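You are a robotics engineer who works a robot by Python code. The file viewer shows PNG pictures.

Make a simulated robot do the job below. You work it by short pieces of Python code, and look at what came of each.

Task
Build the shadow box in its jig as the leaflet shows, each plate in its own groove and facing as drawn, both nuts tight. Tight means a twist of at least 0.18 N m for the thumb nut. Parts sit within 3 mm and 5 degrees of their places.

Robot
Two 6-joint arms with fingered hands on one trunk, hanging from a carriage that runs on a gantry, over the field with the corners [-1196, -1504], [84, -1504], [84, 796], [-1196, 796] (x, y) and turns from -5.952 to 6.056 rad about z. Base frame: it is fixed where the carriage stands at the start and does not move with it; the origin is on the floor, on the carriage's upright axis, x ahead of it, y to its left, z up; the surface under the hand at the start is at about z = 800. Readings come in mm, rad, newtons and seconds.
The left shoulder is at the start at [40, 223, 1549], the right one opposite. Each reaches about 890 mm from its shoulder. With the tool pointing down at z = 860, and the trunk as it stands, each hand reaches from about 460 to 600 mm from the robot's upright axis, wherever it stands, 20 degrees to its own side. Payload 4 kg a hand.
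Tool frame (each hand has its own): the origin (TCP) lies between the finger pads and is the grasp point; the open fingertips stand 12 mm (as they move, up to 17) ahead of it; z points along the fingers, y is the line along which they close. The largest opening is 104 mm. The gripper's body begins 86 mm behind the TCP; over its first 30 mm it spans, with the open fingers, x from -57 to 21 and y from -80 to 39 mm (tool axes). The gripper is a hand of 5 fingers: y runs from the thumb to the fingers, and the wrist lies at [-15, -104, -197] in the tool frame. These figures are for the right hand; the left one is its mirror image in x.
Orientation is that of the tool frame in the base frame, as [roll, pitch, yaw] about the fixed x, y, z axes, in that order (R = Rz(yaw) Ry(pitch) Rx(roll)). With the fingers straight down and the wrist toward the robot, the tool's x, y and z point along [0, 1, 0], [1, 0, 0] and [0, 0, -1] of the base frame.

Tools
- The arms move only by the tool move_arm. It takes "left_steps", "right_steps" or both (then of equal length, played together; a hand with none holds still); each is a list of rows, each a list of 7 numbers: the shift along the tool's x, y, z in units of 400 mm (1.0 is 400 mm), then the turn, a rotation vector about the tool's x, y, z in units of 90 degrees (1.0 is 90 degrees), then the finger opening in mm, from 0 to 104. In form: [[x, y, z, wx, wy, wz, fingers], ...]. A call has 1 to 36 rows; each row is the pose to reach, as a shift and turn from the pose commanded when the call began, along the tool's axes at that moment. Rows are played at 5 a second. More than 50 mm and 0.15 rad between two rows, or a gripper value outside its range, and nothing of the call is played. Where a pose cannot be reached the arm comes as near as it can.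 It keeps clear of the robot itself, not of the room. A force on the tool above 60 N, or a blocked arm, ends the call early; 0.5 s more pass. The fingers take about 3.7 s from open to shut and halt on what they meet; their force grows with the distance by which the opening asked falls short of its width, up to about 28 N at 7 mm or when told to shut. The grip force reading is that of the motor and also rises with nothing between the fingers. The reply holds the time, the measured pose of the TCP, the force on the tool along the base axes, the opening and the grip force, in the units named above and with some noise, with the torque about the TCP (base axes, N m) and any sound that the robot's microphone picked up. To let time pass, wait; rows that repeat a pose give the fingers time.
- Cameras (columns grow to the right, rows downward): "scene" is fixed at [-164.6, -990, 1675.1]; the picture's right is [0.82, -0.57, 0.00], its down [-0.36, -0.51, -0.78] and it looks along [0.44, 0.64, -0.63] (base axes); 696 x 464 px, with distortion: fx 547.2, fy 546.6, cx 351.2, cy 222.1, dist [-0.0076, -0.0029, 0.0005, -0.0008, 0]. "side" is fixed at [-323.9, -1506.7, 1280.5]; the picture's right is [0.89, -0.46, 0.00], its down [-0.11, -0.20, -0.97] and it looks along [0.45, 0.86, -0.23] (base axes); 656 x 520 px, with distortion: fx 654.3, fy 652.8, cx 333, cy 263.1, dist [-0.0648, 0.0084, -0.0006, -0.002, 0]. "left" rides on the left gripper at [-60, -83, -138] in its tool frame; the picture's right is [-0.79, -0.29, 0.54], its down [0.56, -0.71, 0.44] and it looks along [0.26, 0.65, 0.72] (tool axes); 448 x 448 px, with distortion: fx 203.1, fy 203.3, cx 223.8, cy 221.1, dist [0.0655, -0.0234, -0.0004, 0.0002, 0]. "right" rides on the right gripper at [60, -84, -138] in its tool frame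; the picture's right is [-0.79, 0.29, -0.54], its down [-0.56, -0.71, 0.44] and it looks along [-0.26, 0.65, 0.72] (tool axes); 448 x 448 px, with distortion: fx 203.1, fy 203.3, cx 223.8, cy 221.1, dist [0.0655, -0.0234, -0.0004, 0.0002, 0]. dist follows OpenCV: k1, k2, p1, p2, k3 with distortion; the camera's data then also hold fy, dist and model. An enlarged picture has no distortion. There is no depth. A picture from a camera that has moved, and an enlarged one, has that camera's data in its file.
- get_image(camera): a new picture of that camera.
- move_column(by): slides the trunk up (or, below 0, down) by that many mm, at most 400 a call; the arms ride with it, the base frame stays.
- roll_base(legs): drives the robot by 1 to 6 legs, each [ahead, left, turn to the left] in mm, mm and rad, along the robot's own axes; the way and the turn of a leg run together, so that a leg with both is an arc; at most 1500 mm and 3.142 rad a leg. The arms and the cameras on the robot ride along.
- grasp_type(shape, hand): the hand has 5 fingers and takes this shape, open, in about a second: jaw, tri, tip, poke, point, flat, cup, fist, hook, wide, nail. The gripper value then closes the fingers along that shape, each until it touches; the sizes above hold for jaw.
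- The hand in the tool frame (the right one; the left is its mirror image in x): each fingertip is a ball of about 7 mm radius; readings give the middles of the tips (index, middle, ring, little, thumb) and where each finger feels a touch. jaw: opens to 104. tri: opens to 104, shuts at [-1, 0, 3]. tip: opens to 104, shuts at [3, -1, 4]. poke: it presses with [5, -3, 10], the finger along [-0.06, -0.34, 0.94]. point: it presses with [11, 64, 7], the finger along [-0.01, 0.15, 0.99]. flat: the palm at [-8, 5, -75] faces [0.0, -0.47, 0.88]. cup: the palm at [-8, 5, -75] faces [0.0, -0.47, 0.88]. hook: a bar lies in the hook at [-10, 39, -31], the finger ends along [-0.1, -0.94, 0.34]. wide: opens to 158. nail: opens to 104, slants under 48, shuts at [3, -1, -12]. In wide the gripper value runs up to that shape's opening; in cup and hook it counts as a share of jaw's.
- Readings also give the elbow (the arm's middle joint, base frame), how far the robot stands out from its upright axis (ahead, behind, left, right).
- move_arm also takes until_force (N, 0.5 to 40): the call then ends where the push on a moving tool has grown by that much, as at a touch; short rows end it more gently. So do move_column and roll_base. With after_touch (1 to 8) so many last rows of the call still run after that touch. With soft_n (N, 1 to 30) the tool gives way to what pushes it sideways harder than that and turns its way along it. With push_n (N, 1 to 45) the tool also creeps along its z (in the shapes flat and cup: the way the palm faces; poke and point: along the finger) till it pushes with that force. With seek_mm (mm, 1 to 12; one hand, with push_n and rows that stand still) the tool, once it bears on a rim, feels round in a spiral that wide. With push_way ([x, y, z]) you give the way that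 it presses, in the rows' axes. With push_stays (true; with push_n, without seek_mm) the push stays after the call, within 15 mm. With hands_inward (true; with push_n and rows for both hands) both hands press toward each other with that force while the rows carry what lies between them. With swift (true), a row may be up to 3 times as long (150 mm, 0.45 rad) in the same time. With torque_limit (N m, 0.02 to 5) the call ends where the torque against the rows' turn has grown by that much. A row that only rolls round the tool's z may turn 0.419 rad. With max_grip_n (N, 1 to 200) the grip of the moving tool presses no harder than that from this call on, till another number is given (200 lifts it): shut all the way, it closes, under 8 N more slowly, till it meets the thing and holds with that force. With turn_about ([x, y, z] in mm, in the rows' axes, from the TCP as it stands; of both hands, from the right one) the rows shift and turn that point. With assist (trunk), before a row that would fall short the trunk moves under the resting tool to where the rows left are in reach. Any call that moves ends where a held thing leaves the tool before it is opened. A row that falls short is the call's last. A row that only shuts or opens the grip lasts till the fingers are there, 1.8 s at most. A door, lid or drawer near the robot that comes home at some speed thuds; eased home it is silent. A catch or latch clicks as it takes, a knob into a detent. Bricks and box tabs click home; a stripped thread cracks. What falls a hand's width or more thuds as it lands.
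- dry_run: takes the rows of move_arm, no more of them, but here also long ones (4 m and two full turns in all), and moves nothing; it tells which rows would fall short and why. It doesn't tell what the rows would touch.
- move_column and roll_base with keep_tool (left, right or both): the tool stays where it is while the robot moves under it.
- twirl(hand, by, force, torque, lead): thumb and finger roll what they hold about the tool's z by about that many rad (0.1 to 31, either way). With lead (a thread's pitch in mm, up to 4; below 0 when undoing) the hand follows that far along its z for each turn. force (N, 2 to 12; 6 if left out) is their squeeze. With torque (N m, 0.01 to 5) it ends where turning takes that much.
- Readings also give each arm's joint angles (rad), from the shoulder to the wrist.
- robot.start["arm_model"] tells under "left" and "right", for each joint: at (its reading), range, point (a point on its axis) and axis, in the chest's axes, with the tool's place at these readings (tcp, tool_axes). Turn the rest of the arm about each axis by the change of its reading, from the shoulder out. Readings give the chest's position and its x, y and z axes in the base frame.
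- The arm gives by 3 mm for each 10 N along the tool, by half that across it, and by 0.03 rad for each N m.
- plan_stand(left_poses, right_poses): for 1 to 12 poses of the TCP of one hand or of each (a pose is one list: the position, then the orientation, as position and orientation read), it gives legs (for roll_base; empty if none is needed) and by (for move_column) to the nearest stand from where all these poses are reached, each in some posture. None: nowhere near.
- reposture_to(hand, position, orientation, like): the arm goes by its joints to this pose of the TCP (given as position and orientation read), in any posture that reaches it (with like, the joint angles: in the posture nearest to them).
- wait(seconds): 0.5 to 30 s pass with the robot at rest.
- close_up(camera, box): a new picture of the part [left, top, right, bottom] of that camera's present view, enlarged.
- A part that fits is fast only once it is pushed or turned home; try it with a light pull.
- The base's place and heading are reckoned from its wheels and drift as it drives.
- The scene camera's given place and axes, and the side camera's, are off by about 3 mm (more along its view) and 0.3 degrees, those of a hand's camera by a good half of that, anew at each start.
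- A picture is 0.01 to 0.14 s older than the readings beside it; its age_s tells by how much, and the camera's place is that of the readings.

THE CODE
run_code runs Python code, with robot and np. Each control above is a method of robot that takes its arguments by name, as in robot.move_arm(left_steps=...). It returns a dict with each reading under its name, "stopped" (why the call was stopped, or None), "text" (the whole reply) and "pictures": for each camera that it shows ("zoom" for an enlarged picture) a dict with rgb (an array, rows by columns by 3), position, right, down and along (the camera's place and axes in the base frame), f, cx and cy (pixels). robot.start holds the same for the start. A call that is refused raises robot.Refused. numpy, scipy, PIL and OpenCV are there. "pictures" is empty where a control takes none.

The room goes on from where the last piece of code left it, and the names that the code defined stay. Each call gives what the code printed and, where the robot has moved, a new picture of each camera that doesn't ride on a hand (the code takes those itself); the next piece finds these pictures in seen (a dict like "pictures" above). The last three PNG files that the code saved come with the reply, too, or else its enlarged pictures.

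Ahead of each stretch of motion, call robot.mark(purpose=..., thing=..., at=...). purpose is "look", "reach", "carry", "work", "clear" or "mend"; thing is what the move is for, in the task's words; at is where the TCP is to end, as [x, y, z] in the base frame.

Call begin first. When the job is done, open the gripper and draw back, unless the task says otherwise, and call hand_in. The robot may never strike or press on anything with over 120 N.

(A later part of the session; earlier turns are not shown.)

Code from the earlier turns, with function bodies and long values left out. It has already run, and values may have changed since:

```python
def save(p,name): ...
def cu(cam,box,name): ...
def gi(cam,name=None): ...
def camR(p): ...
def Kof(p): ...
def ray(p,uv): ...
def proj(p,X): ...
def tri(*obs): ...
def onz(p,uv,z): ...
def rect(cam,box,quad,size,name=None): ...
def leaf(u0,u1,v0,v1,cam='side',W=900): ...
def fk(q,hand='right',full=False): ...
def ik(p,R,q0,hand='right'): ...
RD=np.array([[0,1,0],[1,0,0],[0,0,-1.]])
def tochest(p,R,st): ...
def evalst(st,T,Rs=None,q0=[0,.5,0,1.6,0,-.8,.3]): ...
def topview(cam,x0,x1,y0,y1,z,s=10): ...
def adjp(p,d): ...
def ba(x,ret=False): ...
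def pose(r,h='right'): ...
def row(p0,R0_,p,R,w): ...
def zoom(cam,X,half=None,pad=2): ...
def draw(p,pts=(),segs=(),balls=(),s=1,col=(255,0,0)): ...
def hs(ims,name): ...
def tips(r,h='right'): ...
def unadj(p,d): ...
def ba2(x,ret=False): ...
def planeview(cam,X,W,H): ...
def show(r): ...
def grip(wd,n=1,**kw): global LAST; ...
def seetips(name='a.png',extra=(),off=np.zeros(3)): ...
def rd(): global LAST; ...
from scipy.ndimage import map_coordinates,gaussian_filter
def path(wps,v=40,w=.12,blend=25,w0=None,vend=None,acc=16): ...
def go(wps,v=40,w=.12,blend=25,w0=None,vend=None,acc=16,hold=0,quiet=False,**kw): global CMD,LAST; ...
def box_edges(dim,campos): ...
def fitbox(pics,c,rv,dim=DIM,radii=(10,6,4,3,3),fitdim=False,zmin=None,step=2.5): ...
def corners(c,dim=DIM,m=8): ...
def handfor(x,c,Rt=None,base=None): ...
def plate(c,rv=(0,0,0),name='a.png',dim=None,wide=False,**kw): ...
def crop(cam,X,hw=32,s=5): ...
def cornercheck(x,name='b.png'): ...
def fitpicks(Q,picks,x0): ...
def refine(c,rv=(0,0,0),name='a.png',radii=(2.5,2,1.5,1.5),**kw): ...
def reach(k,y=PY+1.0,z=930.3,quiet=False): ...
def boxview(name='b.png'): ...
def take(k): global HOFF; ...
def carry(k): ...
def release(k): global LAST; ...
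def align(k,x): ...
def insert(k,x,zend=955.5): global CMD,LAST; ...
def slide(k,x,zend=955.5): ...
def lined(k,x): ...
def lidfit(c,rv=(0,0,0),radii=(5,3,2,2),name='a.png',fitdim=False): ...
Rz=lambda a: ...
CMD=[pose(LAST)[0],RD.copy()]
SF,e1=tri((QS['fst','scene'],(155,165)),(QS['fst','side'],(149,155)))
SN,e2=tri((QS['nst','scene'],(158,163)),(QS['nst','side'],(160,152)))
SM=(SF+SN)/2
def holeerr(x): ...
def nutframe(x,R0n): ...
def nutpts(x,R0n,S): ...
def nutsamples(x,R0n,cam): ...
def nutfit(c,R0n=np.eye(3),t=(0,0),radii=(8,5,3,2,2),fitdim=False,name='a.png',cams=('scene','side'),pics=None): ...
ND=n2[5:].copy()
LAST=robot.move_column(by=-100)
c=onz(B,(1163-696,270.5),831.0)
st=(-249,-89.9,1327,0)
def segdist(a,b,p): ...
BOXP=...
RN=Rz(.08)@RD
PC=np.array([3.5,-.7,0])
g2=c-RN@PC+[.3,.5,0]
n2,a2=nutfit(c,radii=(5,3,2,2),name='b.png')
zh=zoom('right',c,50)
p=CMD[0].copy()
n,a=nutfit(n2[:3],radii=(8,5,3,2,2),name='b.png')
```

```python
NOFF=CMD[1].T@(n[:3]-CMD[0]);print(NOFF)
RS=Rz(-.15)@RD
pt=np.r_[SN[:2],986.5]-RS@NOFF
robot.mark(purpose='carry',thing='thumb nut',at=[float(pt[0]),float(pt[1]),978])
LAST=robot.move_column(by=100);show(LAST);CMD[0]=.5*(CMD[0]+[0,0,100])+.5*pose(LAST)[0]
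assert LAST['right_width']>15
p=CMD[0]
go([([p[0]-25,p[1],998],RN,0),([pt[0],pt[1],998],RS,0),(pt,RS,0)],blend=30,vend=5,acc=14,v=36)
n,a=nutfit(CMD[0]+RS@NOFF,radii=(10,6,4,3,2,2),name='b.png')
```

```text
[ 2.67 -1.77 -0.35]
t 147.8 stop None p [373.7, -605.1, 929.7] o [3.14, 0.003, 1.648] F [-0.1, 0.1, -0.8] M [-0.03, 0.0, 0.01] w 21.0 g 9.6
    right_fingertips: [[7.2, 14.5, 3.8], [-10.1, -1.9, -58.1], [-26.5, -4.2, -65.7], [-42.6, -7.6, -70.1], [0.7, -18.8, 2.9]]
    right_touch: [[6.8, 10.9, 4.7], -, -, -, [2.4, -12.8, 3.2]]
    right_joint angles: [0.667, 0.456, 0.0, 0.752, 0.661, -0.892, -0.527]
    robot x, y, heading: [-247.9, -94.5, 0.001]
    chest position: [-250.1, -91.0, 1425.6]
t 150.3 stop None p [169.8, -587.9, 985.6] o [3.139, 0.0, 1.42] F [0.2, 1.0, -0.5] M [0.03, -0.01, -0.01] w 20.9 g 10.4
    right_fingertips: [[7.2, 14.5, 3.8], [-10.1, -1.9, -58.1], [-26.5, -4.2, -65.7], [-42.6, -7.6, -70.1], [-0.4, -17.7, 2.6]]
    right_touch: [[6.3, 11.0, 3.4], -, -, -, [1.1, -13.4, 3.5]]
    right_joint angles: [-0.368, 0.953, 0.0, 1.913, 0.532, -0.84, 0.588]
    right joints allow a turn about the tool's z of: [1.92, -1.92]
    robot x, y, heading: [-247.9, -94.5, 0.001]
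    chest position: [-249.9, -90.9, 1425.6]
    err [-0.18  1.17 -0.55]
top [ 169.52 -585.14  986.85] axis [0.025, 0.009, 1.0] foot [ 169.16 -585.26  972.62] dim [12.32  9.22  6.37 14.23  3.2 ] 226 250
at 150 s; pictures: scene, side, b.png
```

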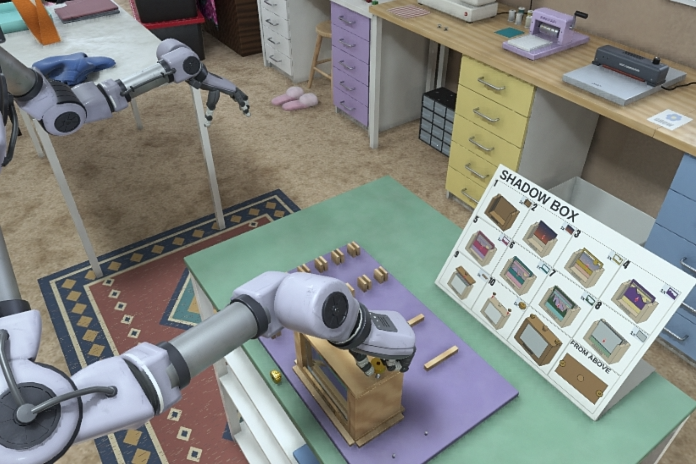

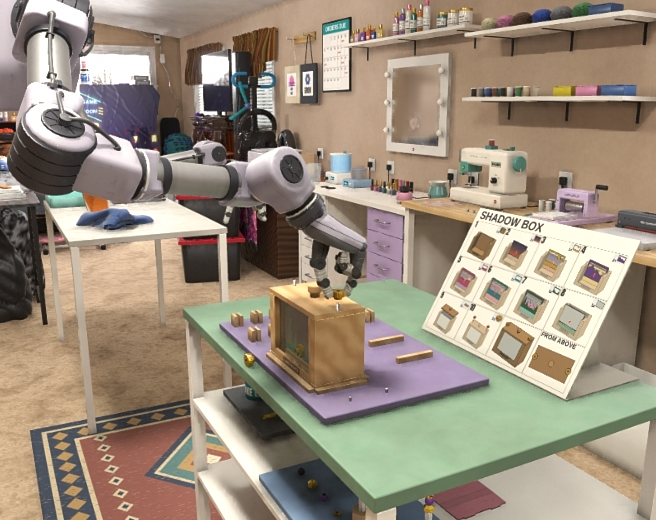

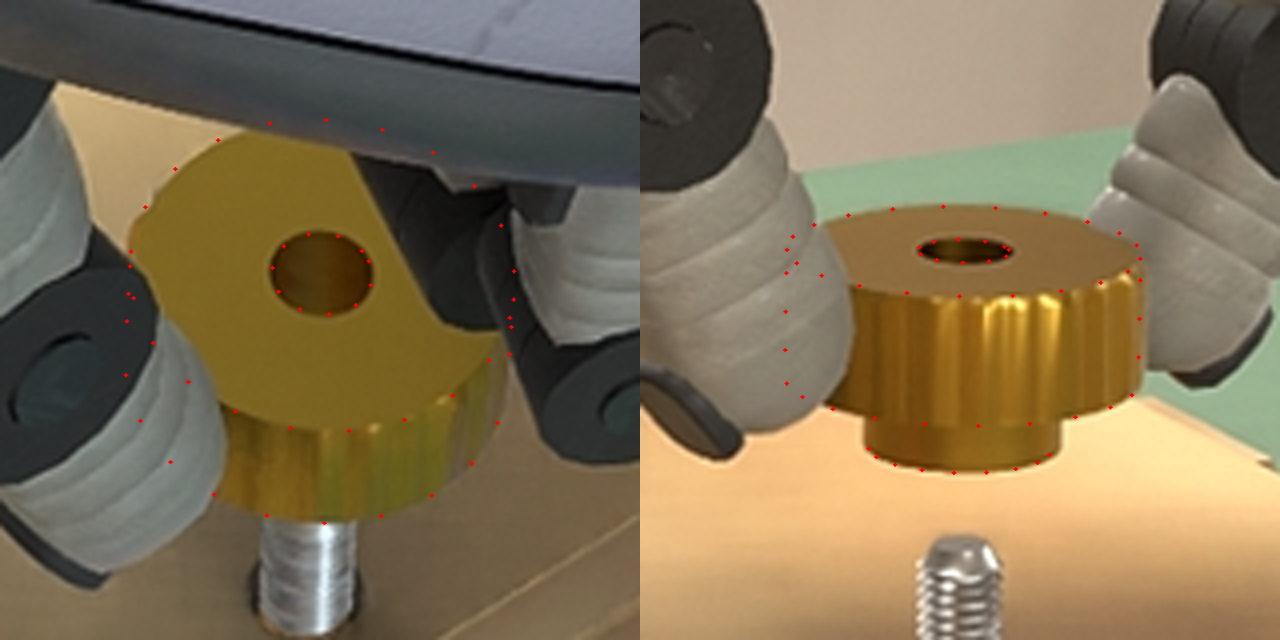

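```python
z=zoom('side',SN,55);g=np.asarray(z['rgb']).astype(float).mean(2)
zz=np.arange(954.5,963,.05);vd=z['position']-SN;vd[2]=0;vd/=np.linalg.norm(vd);sd=np.cross([0,0,1],vd)
pp=np.arange(.8,2.2,.01);amp=0
for o in(-1.5,-.7,0,.7,1.5):
    uv=proj(z,np.array([np.r_[(SN+vd*2.7+sd*o)[:2],h] for h in zz]));v=map_coordinates(g,[uv[:,1],uv[:,0]],order=1);v=(v-v.mean())*np.hanning(len(v))
    amp=amp+np.array([abs((v*np.exp(2j*np.pi*zz/q)).sum()) for q in pp])
print('pitch',pp[amp.argmax()])
foot=n[:3]-a*ND[3]
p=CMD[0]+np.r_[.75*(SN-foot)[:2],-4]
go([(p,RS,0),(p-[0,0,9],RS,0)],v=1.5,acc=1.5,vend=1.2,blend=.5,until_force=2.5)
n,a=nutfit(pose(LAST)[0]+RS@NOFF,radii=(8,5,3,2,2),name='b.png')
```

```text
pitch 1.0000000000000002
t 152.3 stop None p [169.9, -589.0, 972.5] o [3.141, 0.0, 1.42] F [-0.2, 0.1, -0.2] M [0.01, 0.02, 0.03] w 20.9 g 9.6
    right_fingertips: [[7.2, 14.5, 3.8], [-10.1, -1.9, -58.1], [-26.5, -4.2, -65.7], [-42.6, -7.6, -70.1], [-0.4, -17.7, 2.6]]
    right_touch: [[6.4, 10.5, 4.3], -, -, -, [0.8, -12.7, 4.0]]
    right_joint angles: [-0.349, 0.906, 0.0, 1.881, 0.525, -0.838, 0.541]
    right joints allow a turn about the tool's z of: [1.92, -1.92]
    robot x, y, heading: [-247.9, -94.5, 0.001]
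    chest position: [-250.0, -91.0, 1425.6]
    err [ 0.31  0.76 -0.65]
top [ 168.49 -586.52  974.79] axis [0.031, 0.003, 1.0] foot [ 168.05 -586.56  960.57] dim [12.32  9.22  6.37 14.23  3.2 ] 221 245
at 152 s; pictures: scene, side, b.png
```

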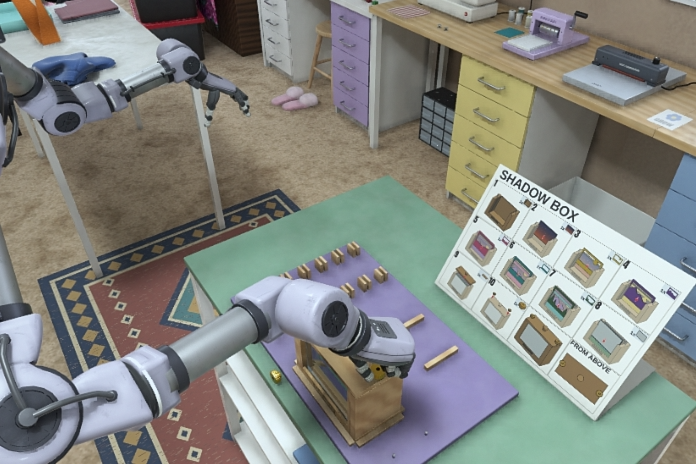

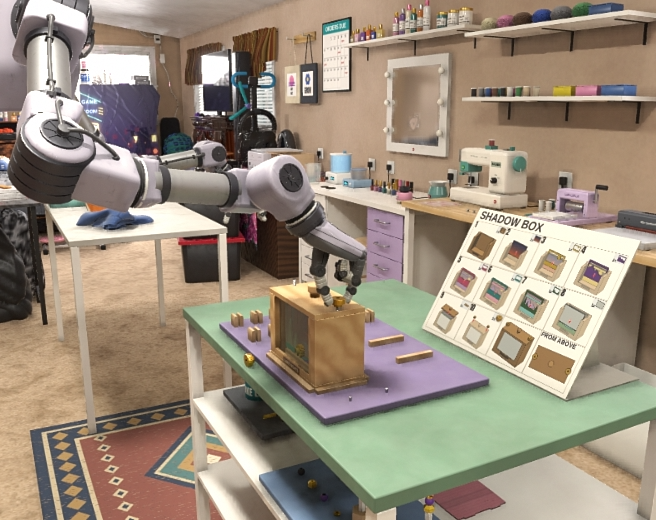

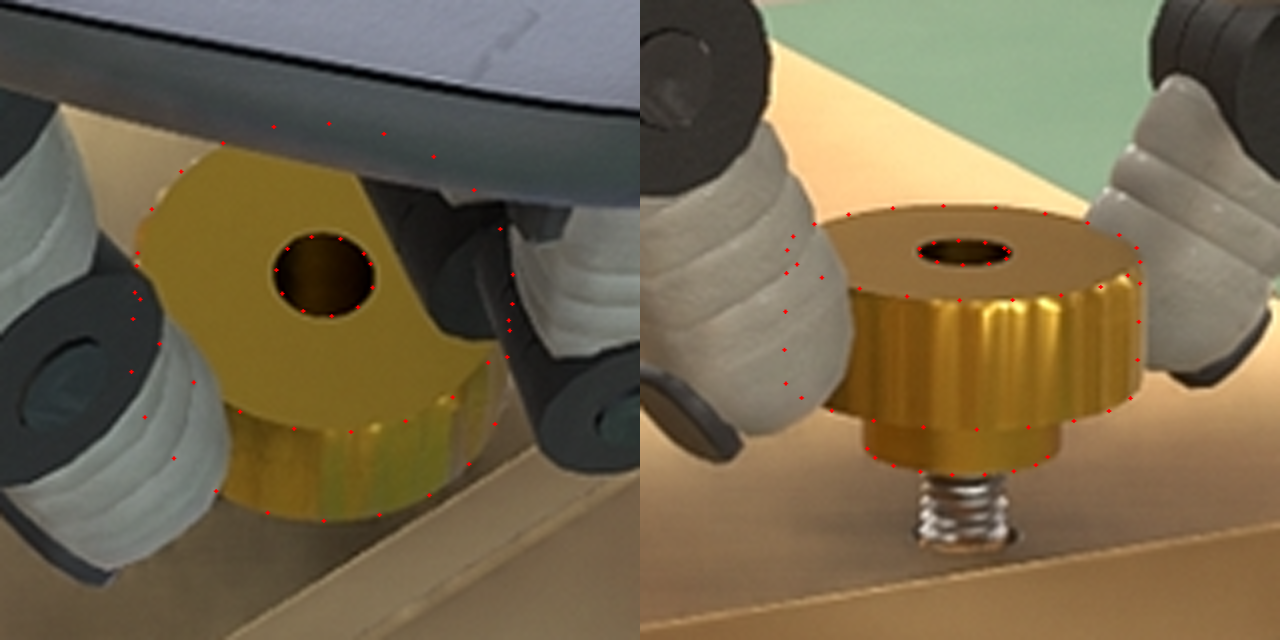

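```python
p=CMD[0]+[.2,.2,-7]
go([(p,RS,0)],v=1.0,acc=1.0,vend=1.0,until_force=2.5)
n,a=nutfit(pose(LAST)[0]+RS@NOFF+[0,0,1.5],radii=(8,5,3,2,2),name='b.png')
```

```text
t 153.8 stop stopped in row 5 (right hand): the force on the tool changed by as much as was asked; the commanded pose now lies on the row's line, as far along as the tool got p [169.6, -590.1, 970.6] o [3.141, 0.0, 1.42] F [-0.8, -0.8, 1.0] M [0.02, 0.03, 0.02] w 21.0 g 9.9
    right_fingertips: [[7.2, 14.5, 3.8], [-10.1, -1.9, -58.1], [-26.5, -4.2, -65.7], [-42.6, -7.6, -70.1], [-0.2, -19.8, 2.5]]
    right_touch: [[6.3, 10.9, 2.5], -, -, -, [0.3, -13.8, 2.4]]
    right_joint angles: [-0.34, 0.892, 0.0, 1.874, 0.522, -0.841, 0.527]
    right joints allow a turn about the tool's z of: [1.92, -2.094]
    robot x, y, heading: [-247.9, -94.5, 0.001]
    chest position: [-249.9, -91.1, 1425.6]
    stopped in row 5 (right hand): the force on the tool changed by as much as was asked; the commanded pose now lies on the row's line, as far along as the tool got
    err [-0.19 -0.54  4.45]
top [ 168.77 -586.04  971.85] axis [0.019, 0.007, 1.0] foot [ 168.51 -586.14  957.62] dim [12.32  9.22  6.37 14.23  3.2 ] 214 240
at 154 s; pictures: scene, side, b.png
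```

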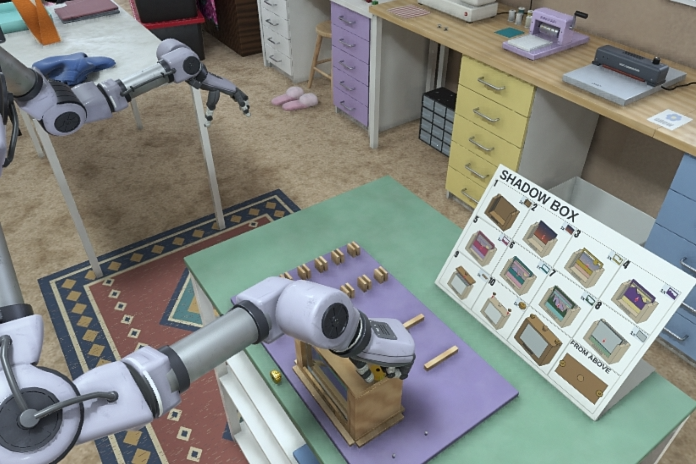

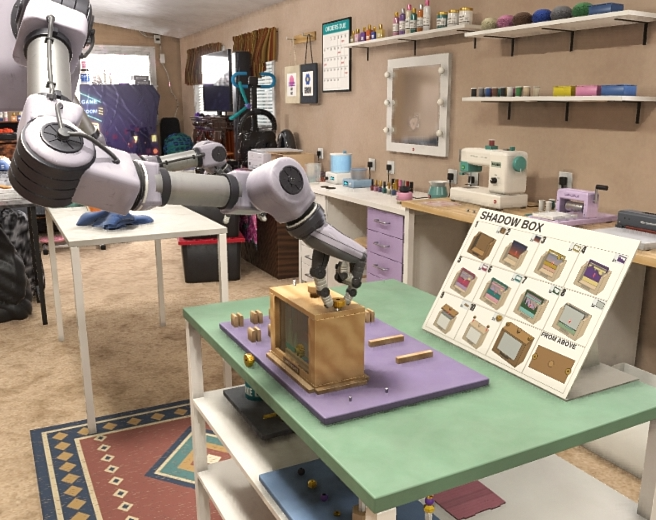

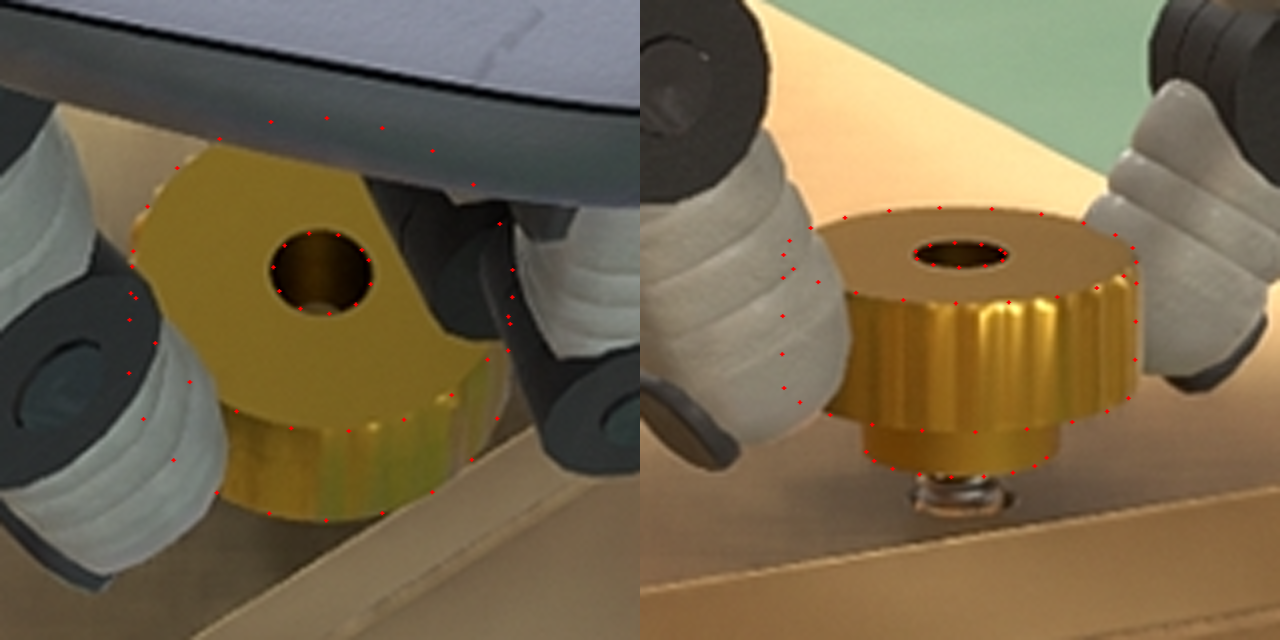

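```python
robot.mark(purpose='work',thing='thumb nut',at=[169.6,-590,966.5])
LAST=robot.twirl(hand='right',by=31,force=8,torque=.25,lead=1.0);show(LAST);CMD=list(pose(LAST))
n,a=nutfit([SN[0],SN[1],968.5],radii=(10,6,4,3,2,2),name='b.png')
```

```text
t 235.3 stop the grip shut on nothing p [170.9, -579.3, 970.1] o [3.134, -0.014, 2.308] F [-2.7, -0.1, 1.7] M [0.0, -0.02, -0.02] w 7.6 g 28.1
    right_mean force: [-2.67, 1.59, 0.34]
    right_fingertips: [[5.6, -10.1, -2.0], [-10.1, -4.0, -49.3], [-26.1, -7.3, -56.5], [-42.2, -10.3, -62.9], [-5.1, -2.7, 0.0]]
    right_joint angles: [-0.14, 1.007, 0.0, 1.655, 1.473, -0.991, -0.824]
    robot x, y, heading: [-247.9, -94.5, 0.001]
    chest position: [-250.2, -91.3, 1425.7]
    fingers rolled: 9.058
    strokes: 12
    stopped: the grip shut on nothing
top [ 169.93 -586.2   968.2 ] axis [0.003, 0.263, 0.965] foot [ 169.9  -589.94  954.46] dim [12.32  9.22  6.37 14.23  3.2 ] 111 137
at 236 s; pictures: scene, side, b.png
```

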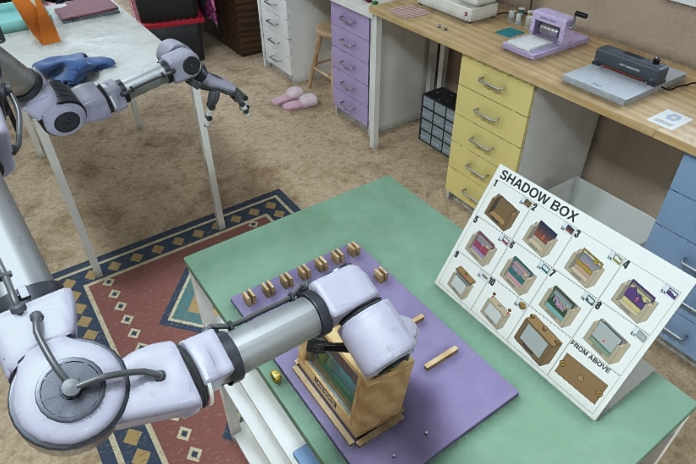

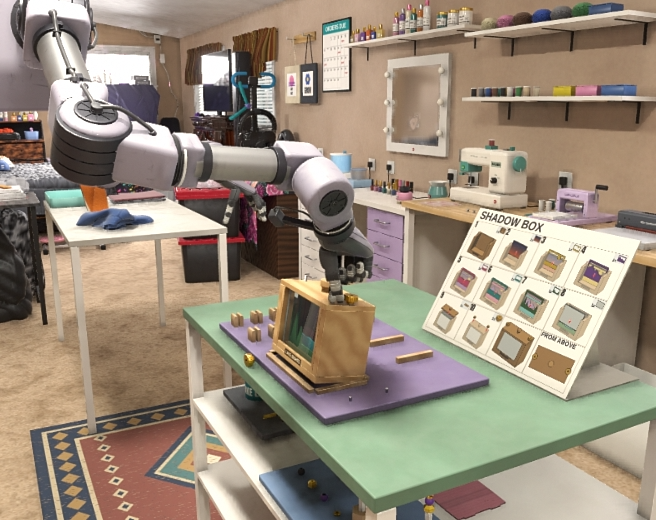

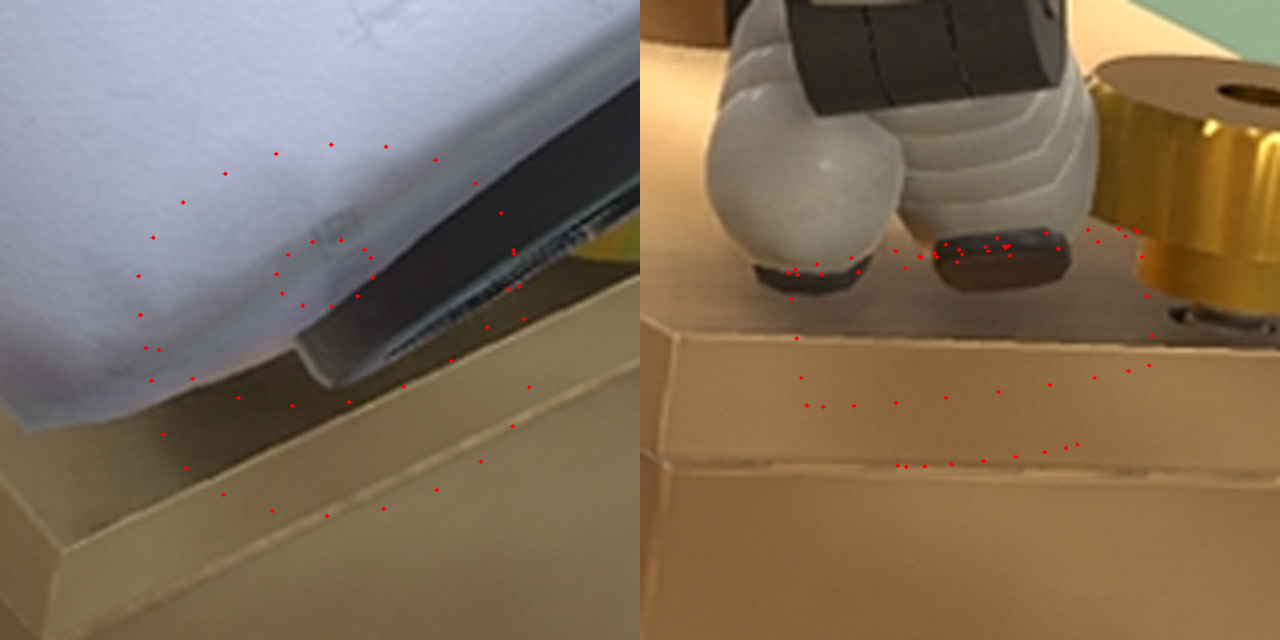

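```python
print(LAST['text'])
X=np.array([[x,y,z] for x in(105,240) for y in(-400,-610) for z in(815,990)])
A=zoom('scene',X);B=zoom('side',X)
hs([draw(A),draw(B)],'a.png')
X=np.array([[x,y,z] for x in(105,235) for y in(-560,-610) for z in(815,850)])
A2=zoom('scene',X);B2=zoom('side',X)
hs([draw(A2),draw(B2)],'b.png')
zh=zoom('right',pose(LAST)[0],90);hs([draw(zh,s=2)],'c.png')
```

```text
clock: 235.3
left_position: [341.9, 335.3, 955.8]
left_orientation: [3.14, 0.001, 1.573]
left_force: [-0.8, 0.5, -0.3]
left_mean force: [0.21, 0.21, -0.63]
left_moment: [0.0, 0.03, 0.04]
left_width: 103.8
left_grip_force: 0.0
left_shape: jaw
left_fingertips: [[-10.8, 57.2, 2.6], [9.7, 59.1, 2.9], [31.3, 59.1, -0.2], [54.9, 54.7, -18.1], [0.6, -58.4, 2.1]]
left_joint angles: [0.37, 0.358, 0.0, 1.344, 0.391, -1.082, -0.089]
left_elbow: [-64.4, 256.5, 1136.6]
right_position: [170.9, -579.3, 970.1]
right_orientation: [3.134, -0.014, 2.308]
right_force: [-2.7, -0.1, 1.7]
right_mean force: [-2.67, 1.59, 0.34]
right_moment: [0.0, -0.02, -0.02]
right_width: 7.6
right_grip_force: 28.1
right_shape: tip
right_fingertips: [[5.6, -10.1, -2.0], [-10.1, -4.0, -49.3], [-26.1, -7.3, -56.5], [-42.2, -10.3, -62.9], [-5.1, -2.7, 0.0]]
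right_joint angles: [-0.14, 1.007, 0.0, 1.655, 1.473, -0.991, -0.824]
right_elbow: [-203.0, -603.4, 1239.0]
trunk travel left (down, up): [-600.0, 200.0]
robot x, y, heading: [-247.9, -94.5, 0.001]
stands out: [668.0, 94.0, 487.0, 625.0]
chest position: [-250.2, -91.3, 1425.7]
chest axes: [[1.0, 0.0015, -0.0003], [-0.0015, 1.0, -0.0003], [0.0003, 0.0003, 1.0]]
fingers rolled: 9.058
strokes: 12
stopped: the grip shut on nothing
at 236 s; pictures: a.png, b.png, c.png
```

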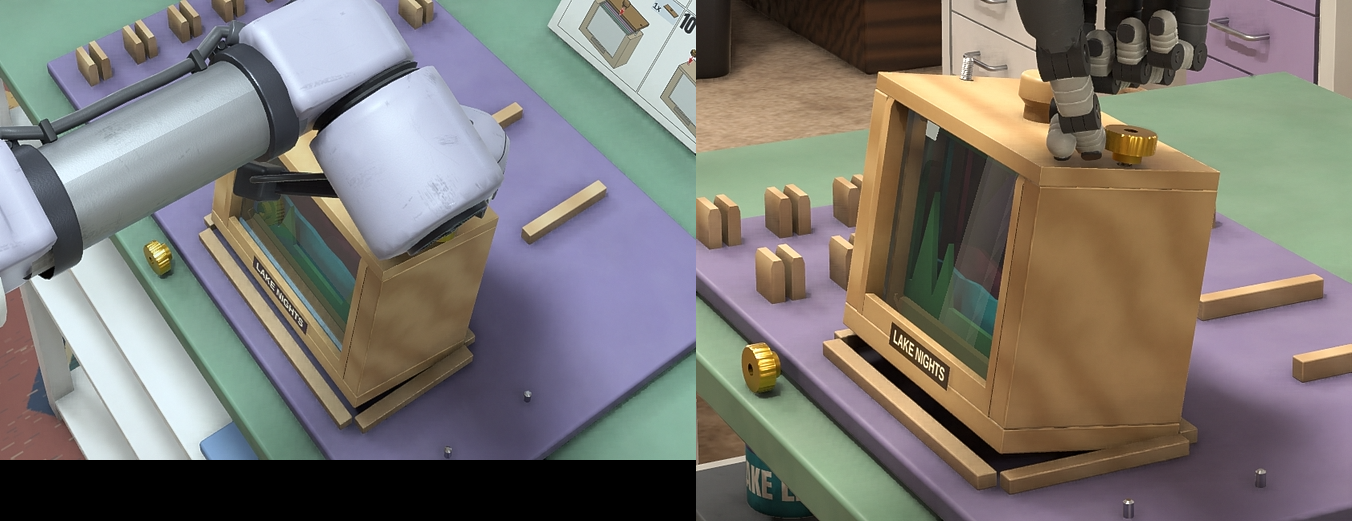

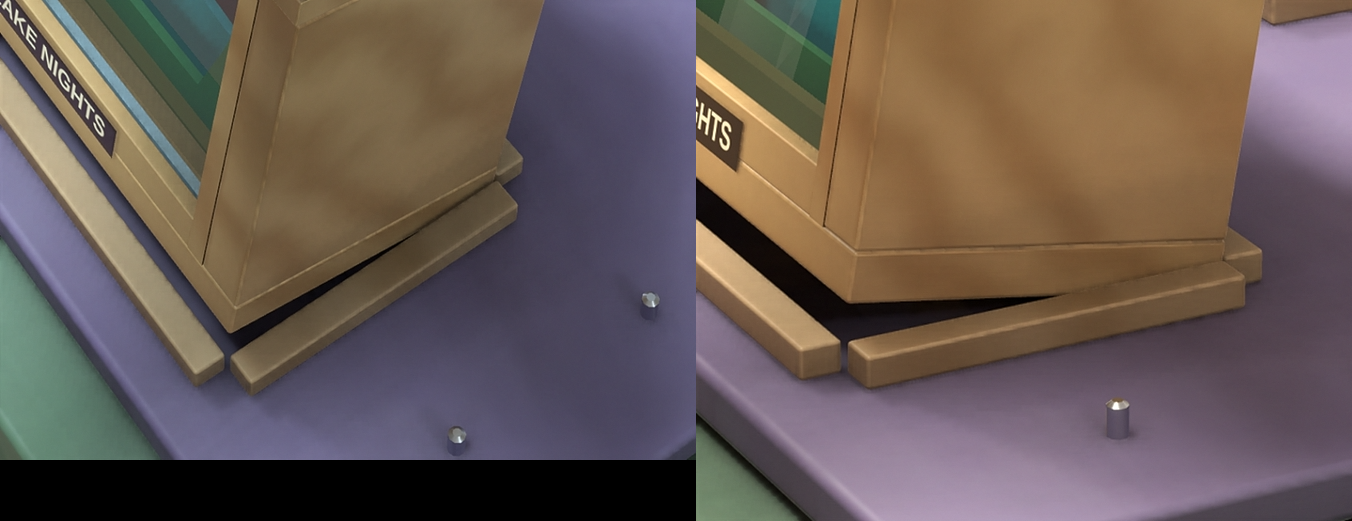

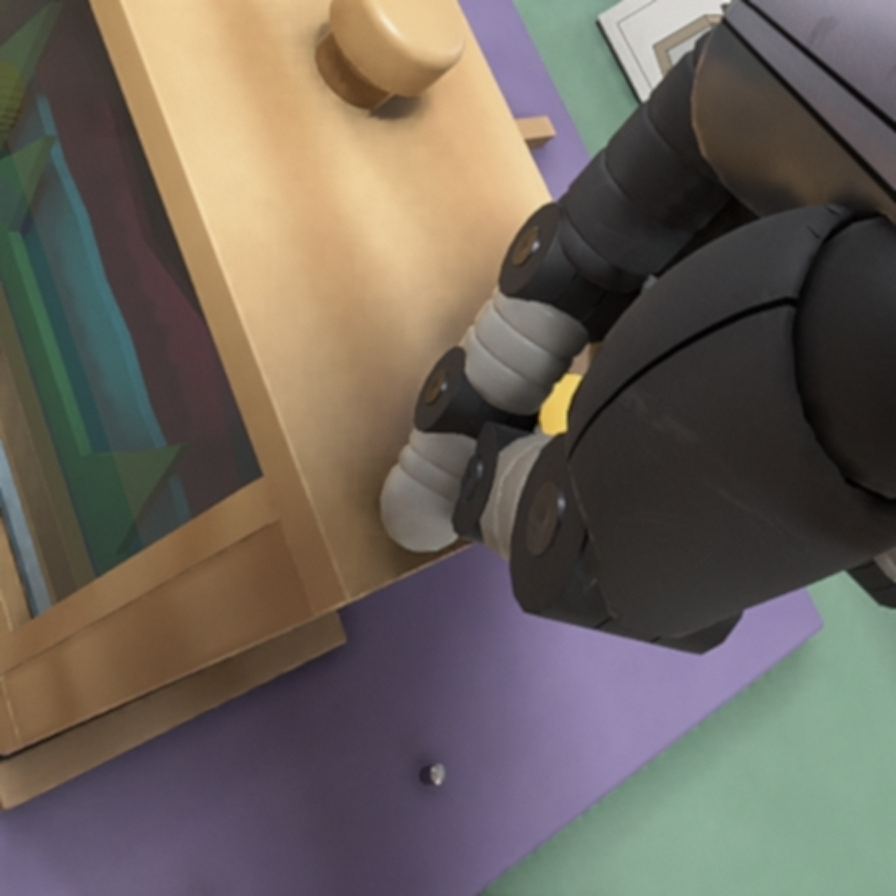

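```python
p=CMD[0]
robot.mark(purpose='mend',thing='shadow box',at=[float(p[0]-28),float(p[1]-2),float(p[2]-4.5)])
go([(p+[-11,-1,-2.5],CMD[1],0),(p+[-22,-2,-4.5],CMD[1],0),(p+[-28,-2,-4.5],CMD[1],0)],v=2,acc=1.5,vend=1.5,blend=3)
A=zoom('scene',X);B=zoom('side',X)
hs([draw(A),draw(B)],'c.png')
x=lidfit([SM[0],SM[1],945.3],radii=(8,4,3,2,2))
n,a=nutfit([SN[0],SN[1],970.5],radii=(8,6,4,3,2,2),name='b.png')
```

```text
t 239.1 stop None p [143.6, -580.4, 965.5] o [3.132, -0.014, 2.308] F [-0.1, -0.2, -0.5] M [-0.02, 0.0, -0.03] w 0.0 g 3.0
    right_fingertips: [[5.4, -3.4, 2.0], [-9.7, -3.6, -53.7], [-27.4, -5.7, -60.6], [-42.0, -8.4, -66.8], [-7.7, -3.1, -1.4]]
    right_joint angles: [-0.29, 1.114, 0.0, 1.712, 1.573, -0.85, -0.834]
    right joints allow a turn about the tool's z of: [2.793, -1.222]
    robot x, y, heading: [-247.9, -94.5, 0.001]
    chest position: [-249.9, -91.1, 1425.6]
    err [ 0.7  0.9 -0.1]
[ 168.74 -499.36  945.29] [ 0.16 -0.01  0.1 ] [ 95.56 189.48   8.52] (412, 514)
top [ 169.   -587.39  970.57] axis [0.009, 0.01, 1.0] foot [ 168.87 -587.54  956.33] dim [12.32  9.22  6.37 14.23  3.2 ] 175 206
at 239 s; pictures: scene, side, c.png, a.png, b.png
```

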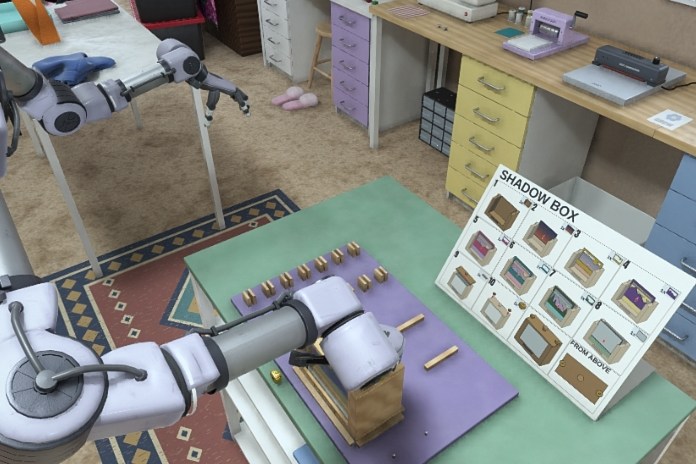

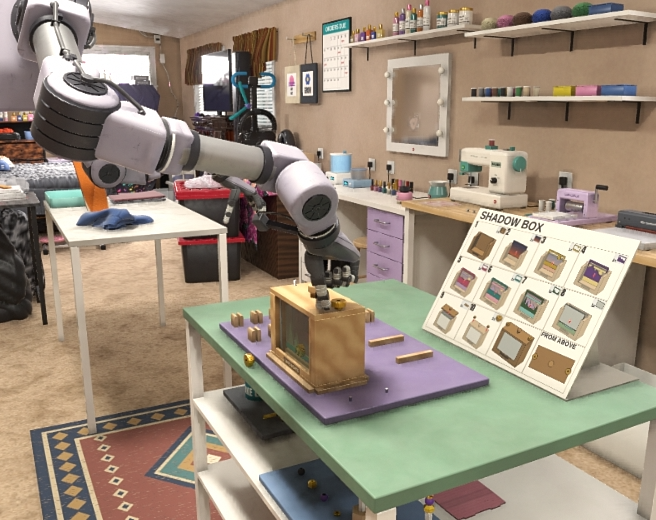

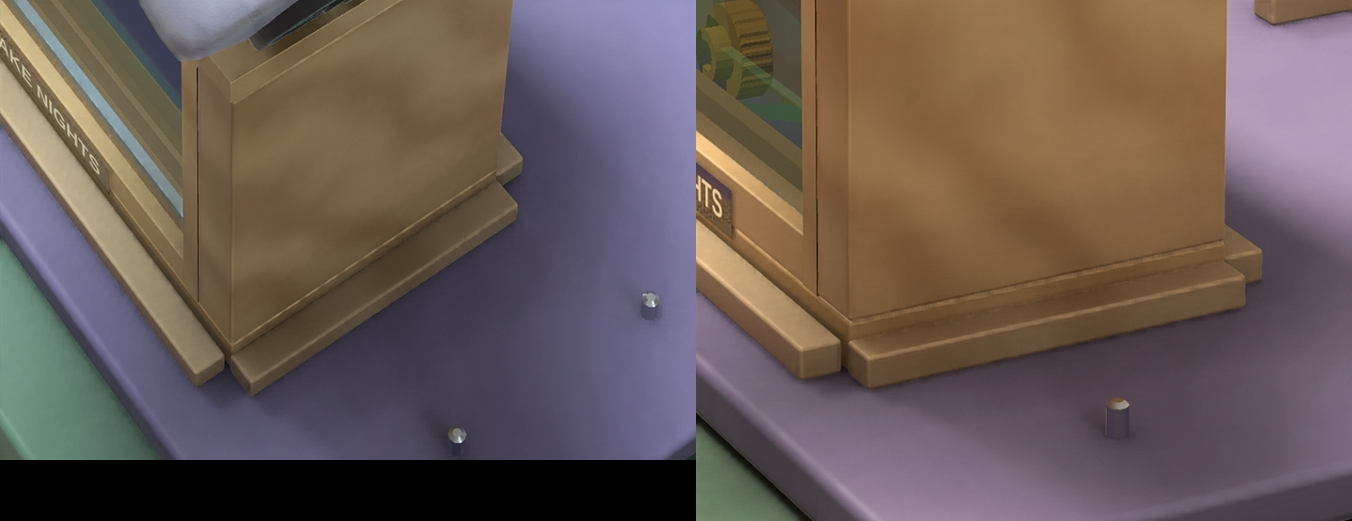

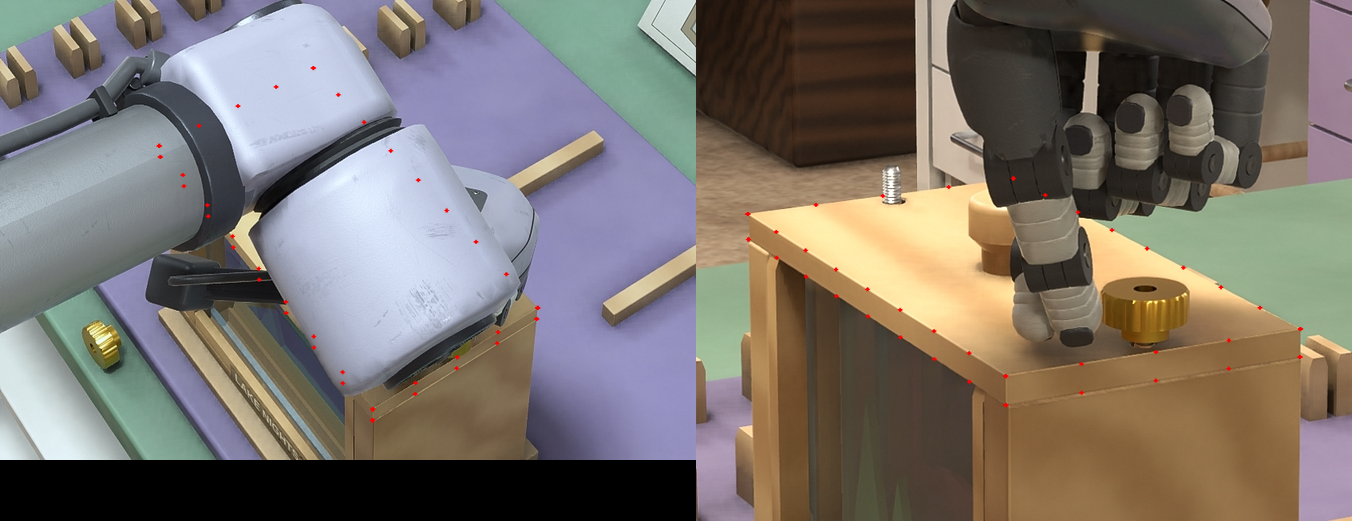

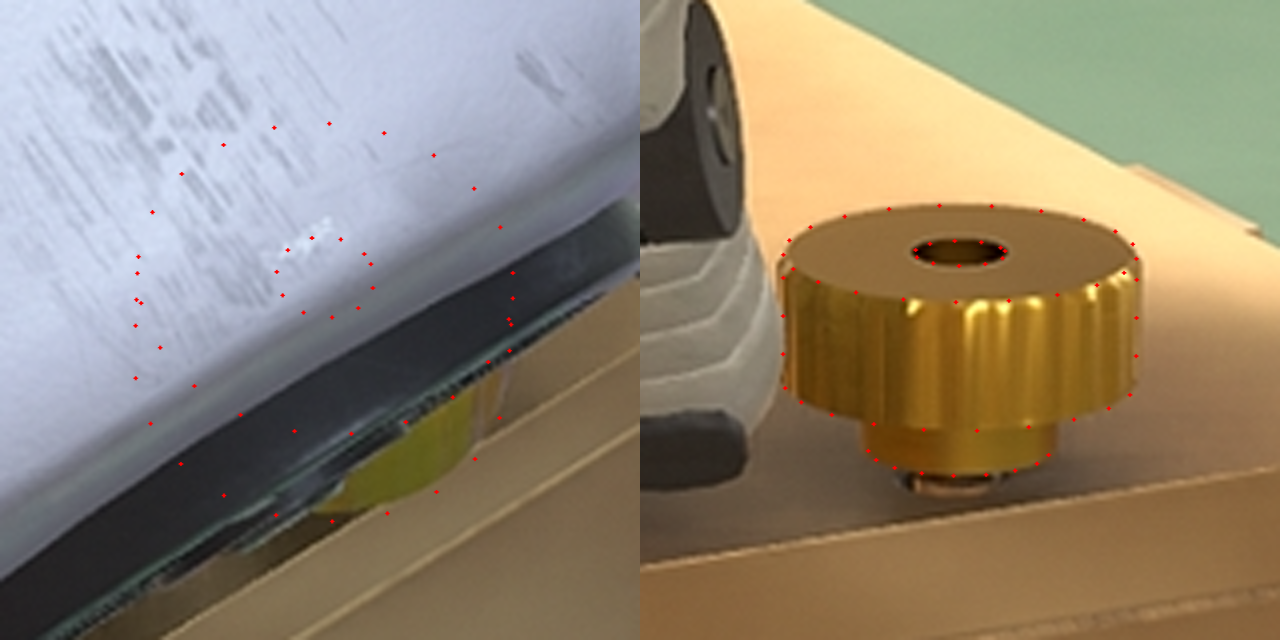

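```python
st=(-250,-91,1425.6,0)
TC=np.array([-1.6,-.3,0])
for S in(SN,SF):
    for sgn in(1,-1):
        q=np.array([-.35,.9,0,1.88,.55,-.84,.5]) if S is SN else np.array([-.17,.3,0,2.1,.2,-1.3,.17])
        for yw in np.arange(0,2.1,.3)*sgn:
            R=Rz(yw)@RD;q,e,m=ik(*tochest(np.r_[S[:2],968]-R@TC,R,st),q)
            print(round(yw,1),round(e,1),round(m,2),q,'elbow',(fk(q,full=True)[2][3]+st[:3]).round())
    print()
```

```text
0.0 0.0 0.65 [-0.34  0.93  0.    1.87  0.67 -0.79  0.33] elbow [-251. -589. 1220.]
0.3 0.0 0.7 [-0.32  1.02  0.    1.81  1.04 -0.74 -0.13] elbow [-238. -606. 1244.]
0.6 0.0 0.8 [-0.22  1.03  0.    1.71  1.38 -0.87 -0.63] elbow [-218. -610. 1247.]
0.9 0.0 0.87 [-0.06  0.98  0.    1.58  1.52 -1.13 -1.03] elbow [-192. -600. 1232.]
1.2 0.0 0.58 [ 0.11  0.89  0.    1.44  1.51 -1.43 -1.34] elbow [-157. -582. 1214.]
1.5 0.0 0.3 [ 0.26  0.8   0.    1.3   1.41 -1.7  -1.63] elbow [-118. -561. 1202.]
1.8 0.0 0.08 [ 0.4   0.71  0.    1.17  1.25 -1.93 -1.92] elbow [ -80. -538. 1197.]
2.1 17.1 0.0 [ 0.41  0.67  0.    1.19  1.14 -2.01 -2.17] elbow [ -76. -528. 1190.]
-0.0 0.0 0.65 [-0.34  0.93  0.    1.87  0.67 -0.79  0.33] elbow [-251. -589. 1220.]
-0.3 0.0 0.63 [-0.3   0.8   0.    1.89  0.38 -0.95  0.66] elbow [-253. -560. 1187.]
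-0.6 0.0 0.63 [-0.23  0.66  0.    1.88  0.15 -1.15  0.89] elbow [-242. -524. 1153.]
-0.9 0.0 0.66 [-0.13  0.53  0.    1.84 -0.04 -1.35  1.07] elbow [-220. -487. 1127.]
-1.2 0.0 0.49 [-0.03  0.42  0.    1.77 -0.19 -1.52  1.25] elbow [-190. -455. 1111.]
-1.5 0.0 0.33 [ 0.07  0.35  0.    1.67 -0.29 -1.68  1.44] elbow [-157. -433. 1106.]
-1.8 0.0 0.18 [ 0.17  0.32  0.    1.55 -0.34 -1.83  1.66] elbow [-124. -421. 1109.]
-2.1 0.0 0.04 [ 0.27  0.3   0.    1.43 -0.32 -1.96  1.89] elbow [ -93. -416. 1117.]

0.0 0.0 0.42 [-0.19  0.24  0.    2.1   0.17 -1.25  0.12] elbow [-244. -394. 1091.]
0.3 0.0 0.42 [-0.19  0.39  0.    2.09  0.46 -1.22 -0.1 ] elbow [-242. -444. 1107.]
0.6 0.0 0.46 [-0.16  0.51  0.    2.06  0.75 -1.23 -0.37] elbow [-229. -482. 1124.]
0.9 0.0 0.53 [-0.09  0.57  0.    1.99  0.99 -1.31 -0.67] elbow [-207. -501. 1135.]
1.2 0.0 0.52 [ 0.01  0.57  0.    1.89  1.14 -1.48 -0.97] elbow [-178. -501. 1137.]
1.5 0.0 0.3 [ 0.12  0.53  0.    1.79  1.19 -1.7  -1.24] elbow [-145. -487. 1134.]
1.8 0.0 0.08 [ 0.22  0.46  0.    1.68  1.15 -1.93 -1.51] elbow [-112. -465. 1131.]
2.1 22.1 0.0 [ 0.23  0.44  0.    1.66  1.14 -2.01 -1.76] elbow [-109. -461. 1130.]
-0.0 0.0 0.42 [-0.19  0.24  0.    2.1   0.17 -1.25  0.12] elbow [-244. -394. 1091.]
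-0.3 0.0 0.45 [-0.16  0.09  0.    2.06 -0.12 -1.29  0.34] elbow [-236. -344. 1082.]
-0.6 0.0 0.37 [-0.12 -0.03  0.    2.   -0.38 -1.33  0.57] elbow [-222. -303. 1081.]
-0.9 0.0 0.29 [-0.07 -0.11  0.    1.92 -0.59 -1.41  0.83] elbow [-203. -276. 1082.]
-1.2 0.0 0.25 [ 0.   -0.15  0.    1.82 -0.74 -1.53  1.1 ] elbow [-179. -262. 1086.]
-1.5 0.0 0.24 [ 0.08 -0.16  0.    1.71 -0.81 -1.69  1.36] elbow [-152. -258. 1090.]
-1.8 0.0 0.14 [ 0.17 -0.15  0.    1.6  -0.81 -1.87  1.63] elbow [-122. -262. 1095.]
-2.1 5.6 0.0 [ 0.24 -0.13  0.    1.5  -0.76 -2.01  1.9 ] elbow [ -99. -269. 1102.]
at 239 s; pictures: none, as the robot has not moved
```

```python
TC=np.array([-1.6,0,0]);C=np.array([168.8,-586.8])
def npose(yw,z,C_=None):
    R=Rz(yw)@RD;return np.r_[C if C_ is None else C_,z]-R@TC,R
robot.mark(purpose='mend',thing='thumb nut',at=[float(v) for v in npose(1.4,970)[0]])
p=CMD[0]
go([([p[0]-1,p[1],990],CMD[1],0),([155,-583,998],Rz(.95)@RD,14)],w0=0,blend=8,v=20,vend=10)
LAST=robot.grasp_type(shape='tri',hand='right');show(LAST)
go([(*npose(1.4,992),50),(*npose(1.4,969.8),38)],w0=100,v=12,w=.09,blend=6,vend=4,acc=6)
A,B=seetips(extra=[n[:3]])
zh=zoom('right',n[:3],50);hs([draw(zh,pts=[n[:3]],s=2)],'c.png')
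```

```text
t 240.3 stop None p [154.5, -581.7, 997.3] o [3.141, 0.002, 2.517] F [1.4, 0.6, -0.4] M [-0.02, -0.05, 0.02] w 11.4 g 0.1
    right_fingertips: [[6.9, 14.2, 4.8], [-10.0, -3.7, -46.7], [-26.3, -7.6, -55.3], [-42.2, -9.9, -62.0], [-1.7, -14.5, 3.3]]
    right_joint angles: [-0.155, 1.122, 0.0, 1.672, 1.655, -1.066, -1.025]
    right joints allow a turn about the tool's z of: [2.793, -0.873]
    robot x, y, heading: [-247.9, -94.5, 0.001]
    chest position: [-250.0, -90.9, 1425.6]
    err [-0.5  1.3 -0.7]
t 241.2 stop None p [155.0, -581.4, 997.2] o [3.141, 0.004, 2.517] F [0.0, -0.9, -0.5] M [-0.01, 0.0, 0.0] w 95.0 g 0.1
    right_fingertips: [[10.4, 54.0, 4.0], [-9.3, 54.6, 4.6], [-26.3, -7.6, -55.3], [-42.2, -9.9, -62.0], [0.1, -58.5, 1.8]]
    right_joint angles: [-0.154, 1.121, 0.0, 1.672, 1.651, -1.068, -1.023]
    robot x, y, heading: [-247.9, -94.5, 0.001]
    chest position: [-249.9, -91.0, 1425.6]
t 243.6 stop None p [168.0, -586.3, 969.2] o [-3.14, 0.004, 2.968] F [-0.3, 0.6, 0.2] M [0.01, 0.0, -0.01] w 41.5 g 1.3
    right_fingertips: [[7.6, 25.7, 4.4], [-10.5, 26.8, 4.7], [-26.3, -7.6, -55.3], [-42.2, -9.9, -62.0], [-0.6, -29.3, 2.9]]
    right_joint angles: [0.208, 0.838, 0.0, 1.347, 1.459, -1.607, -1.531]
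    right joints allow a turn about the tool's z of: [3.491, -0.524]
    robot x, y, heading: [-247.9, -94.5, 0.001]
    chest position: [-250.0, -91.1, 1425.6]
    err [ 0.78  0.23 -0.6 ]
at 244 s; pictures: scene, side, a.png, c.png
```

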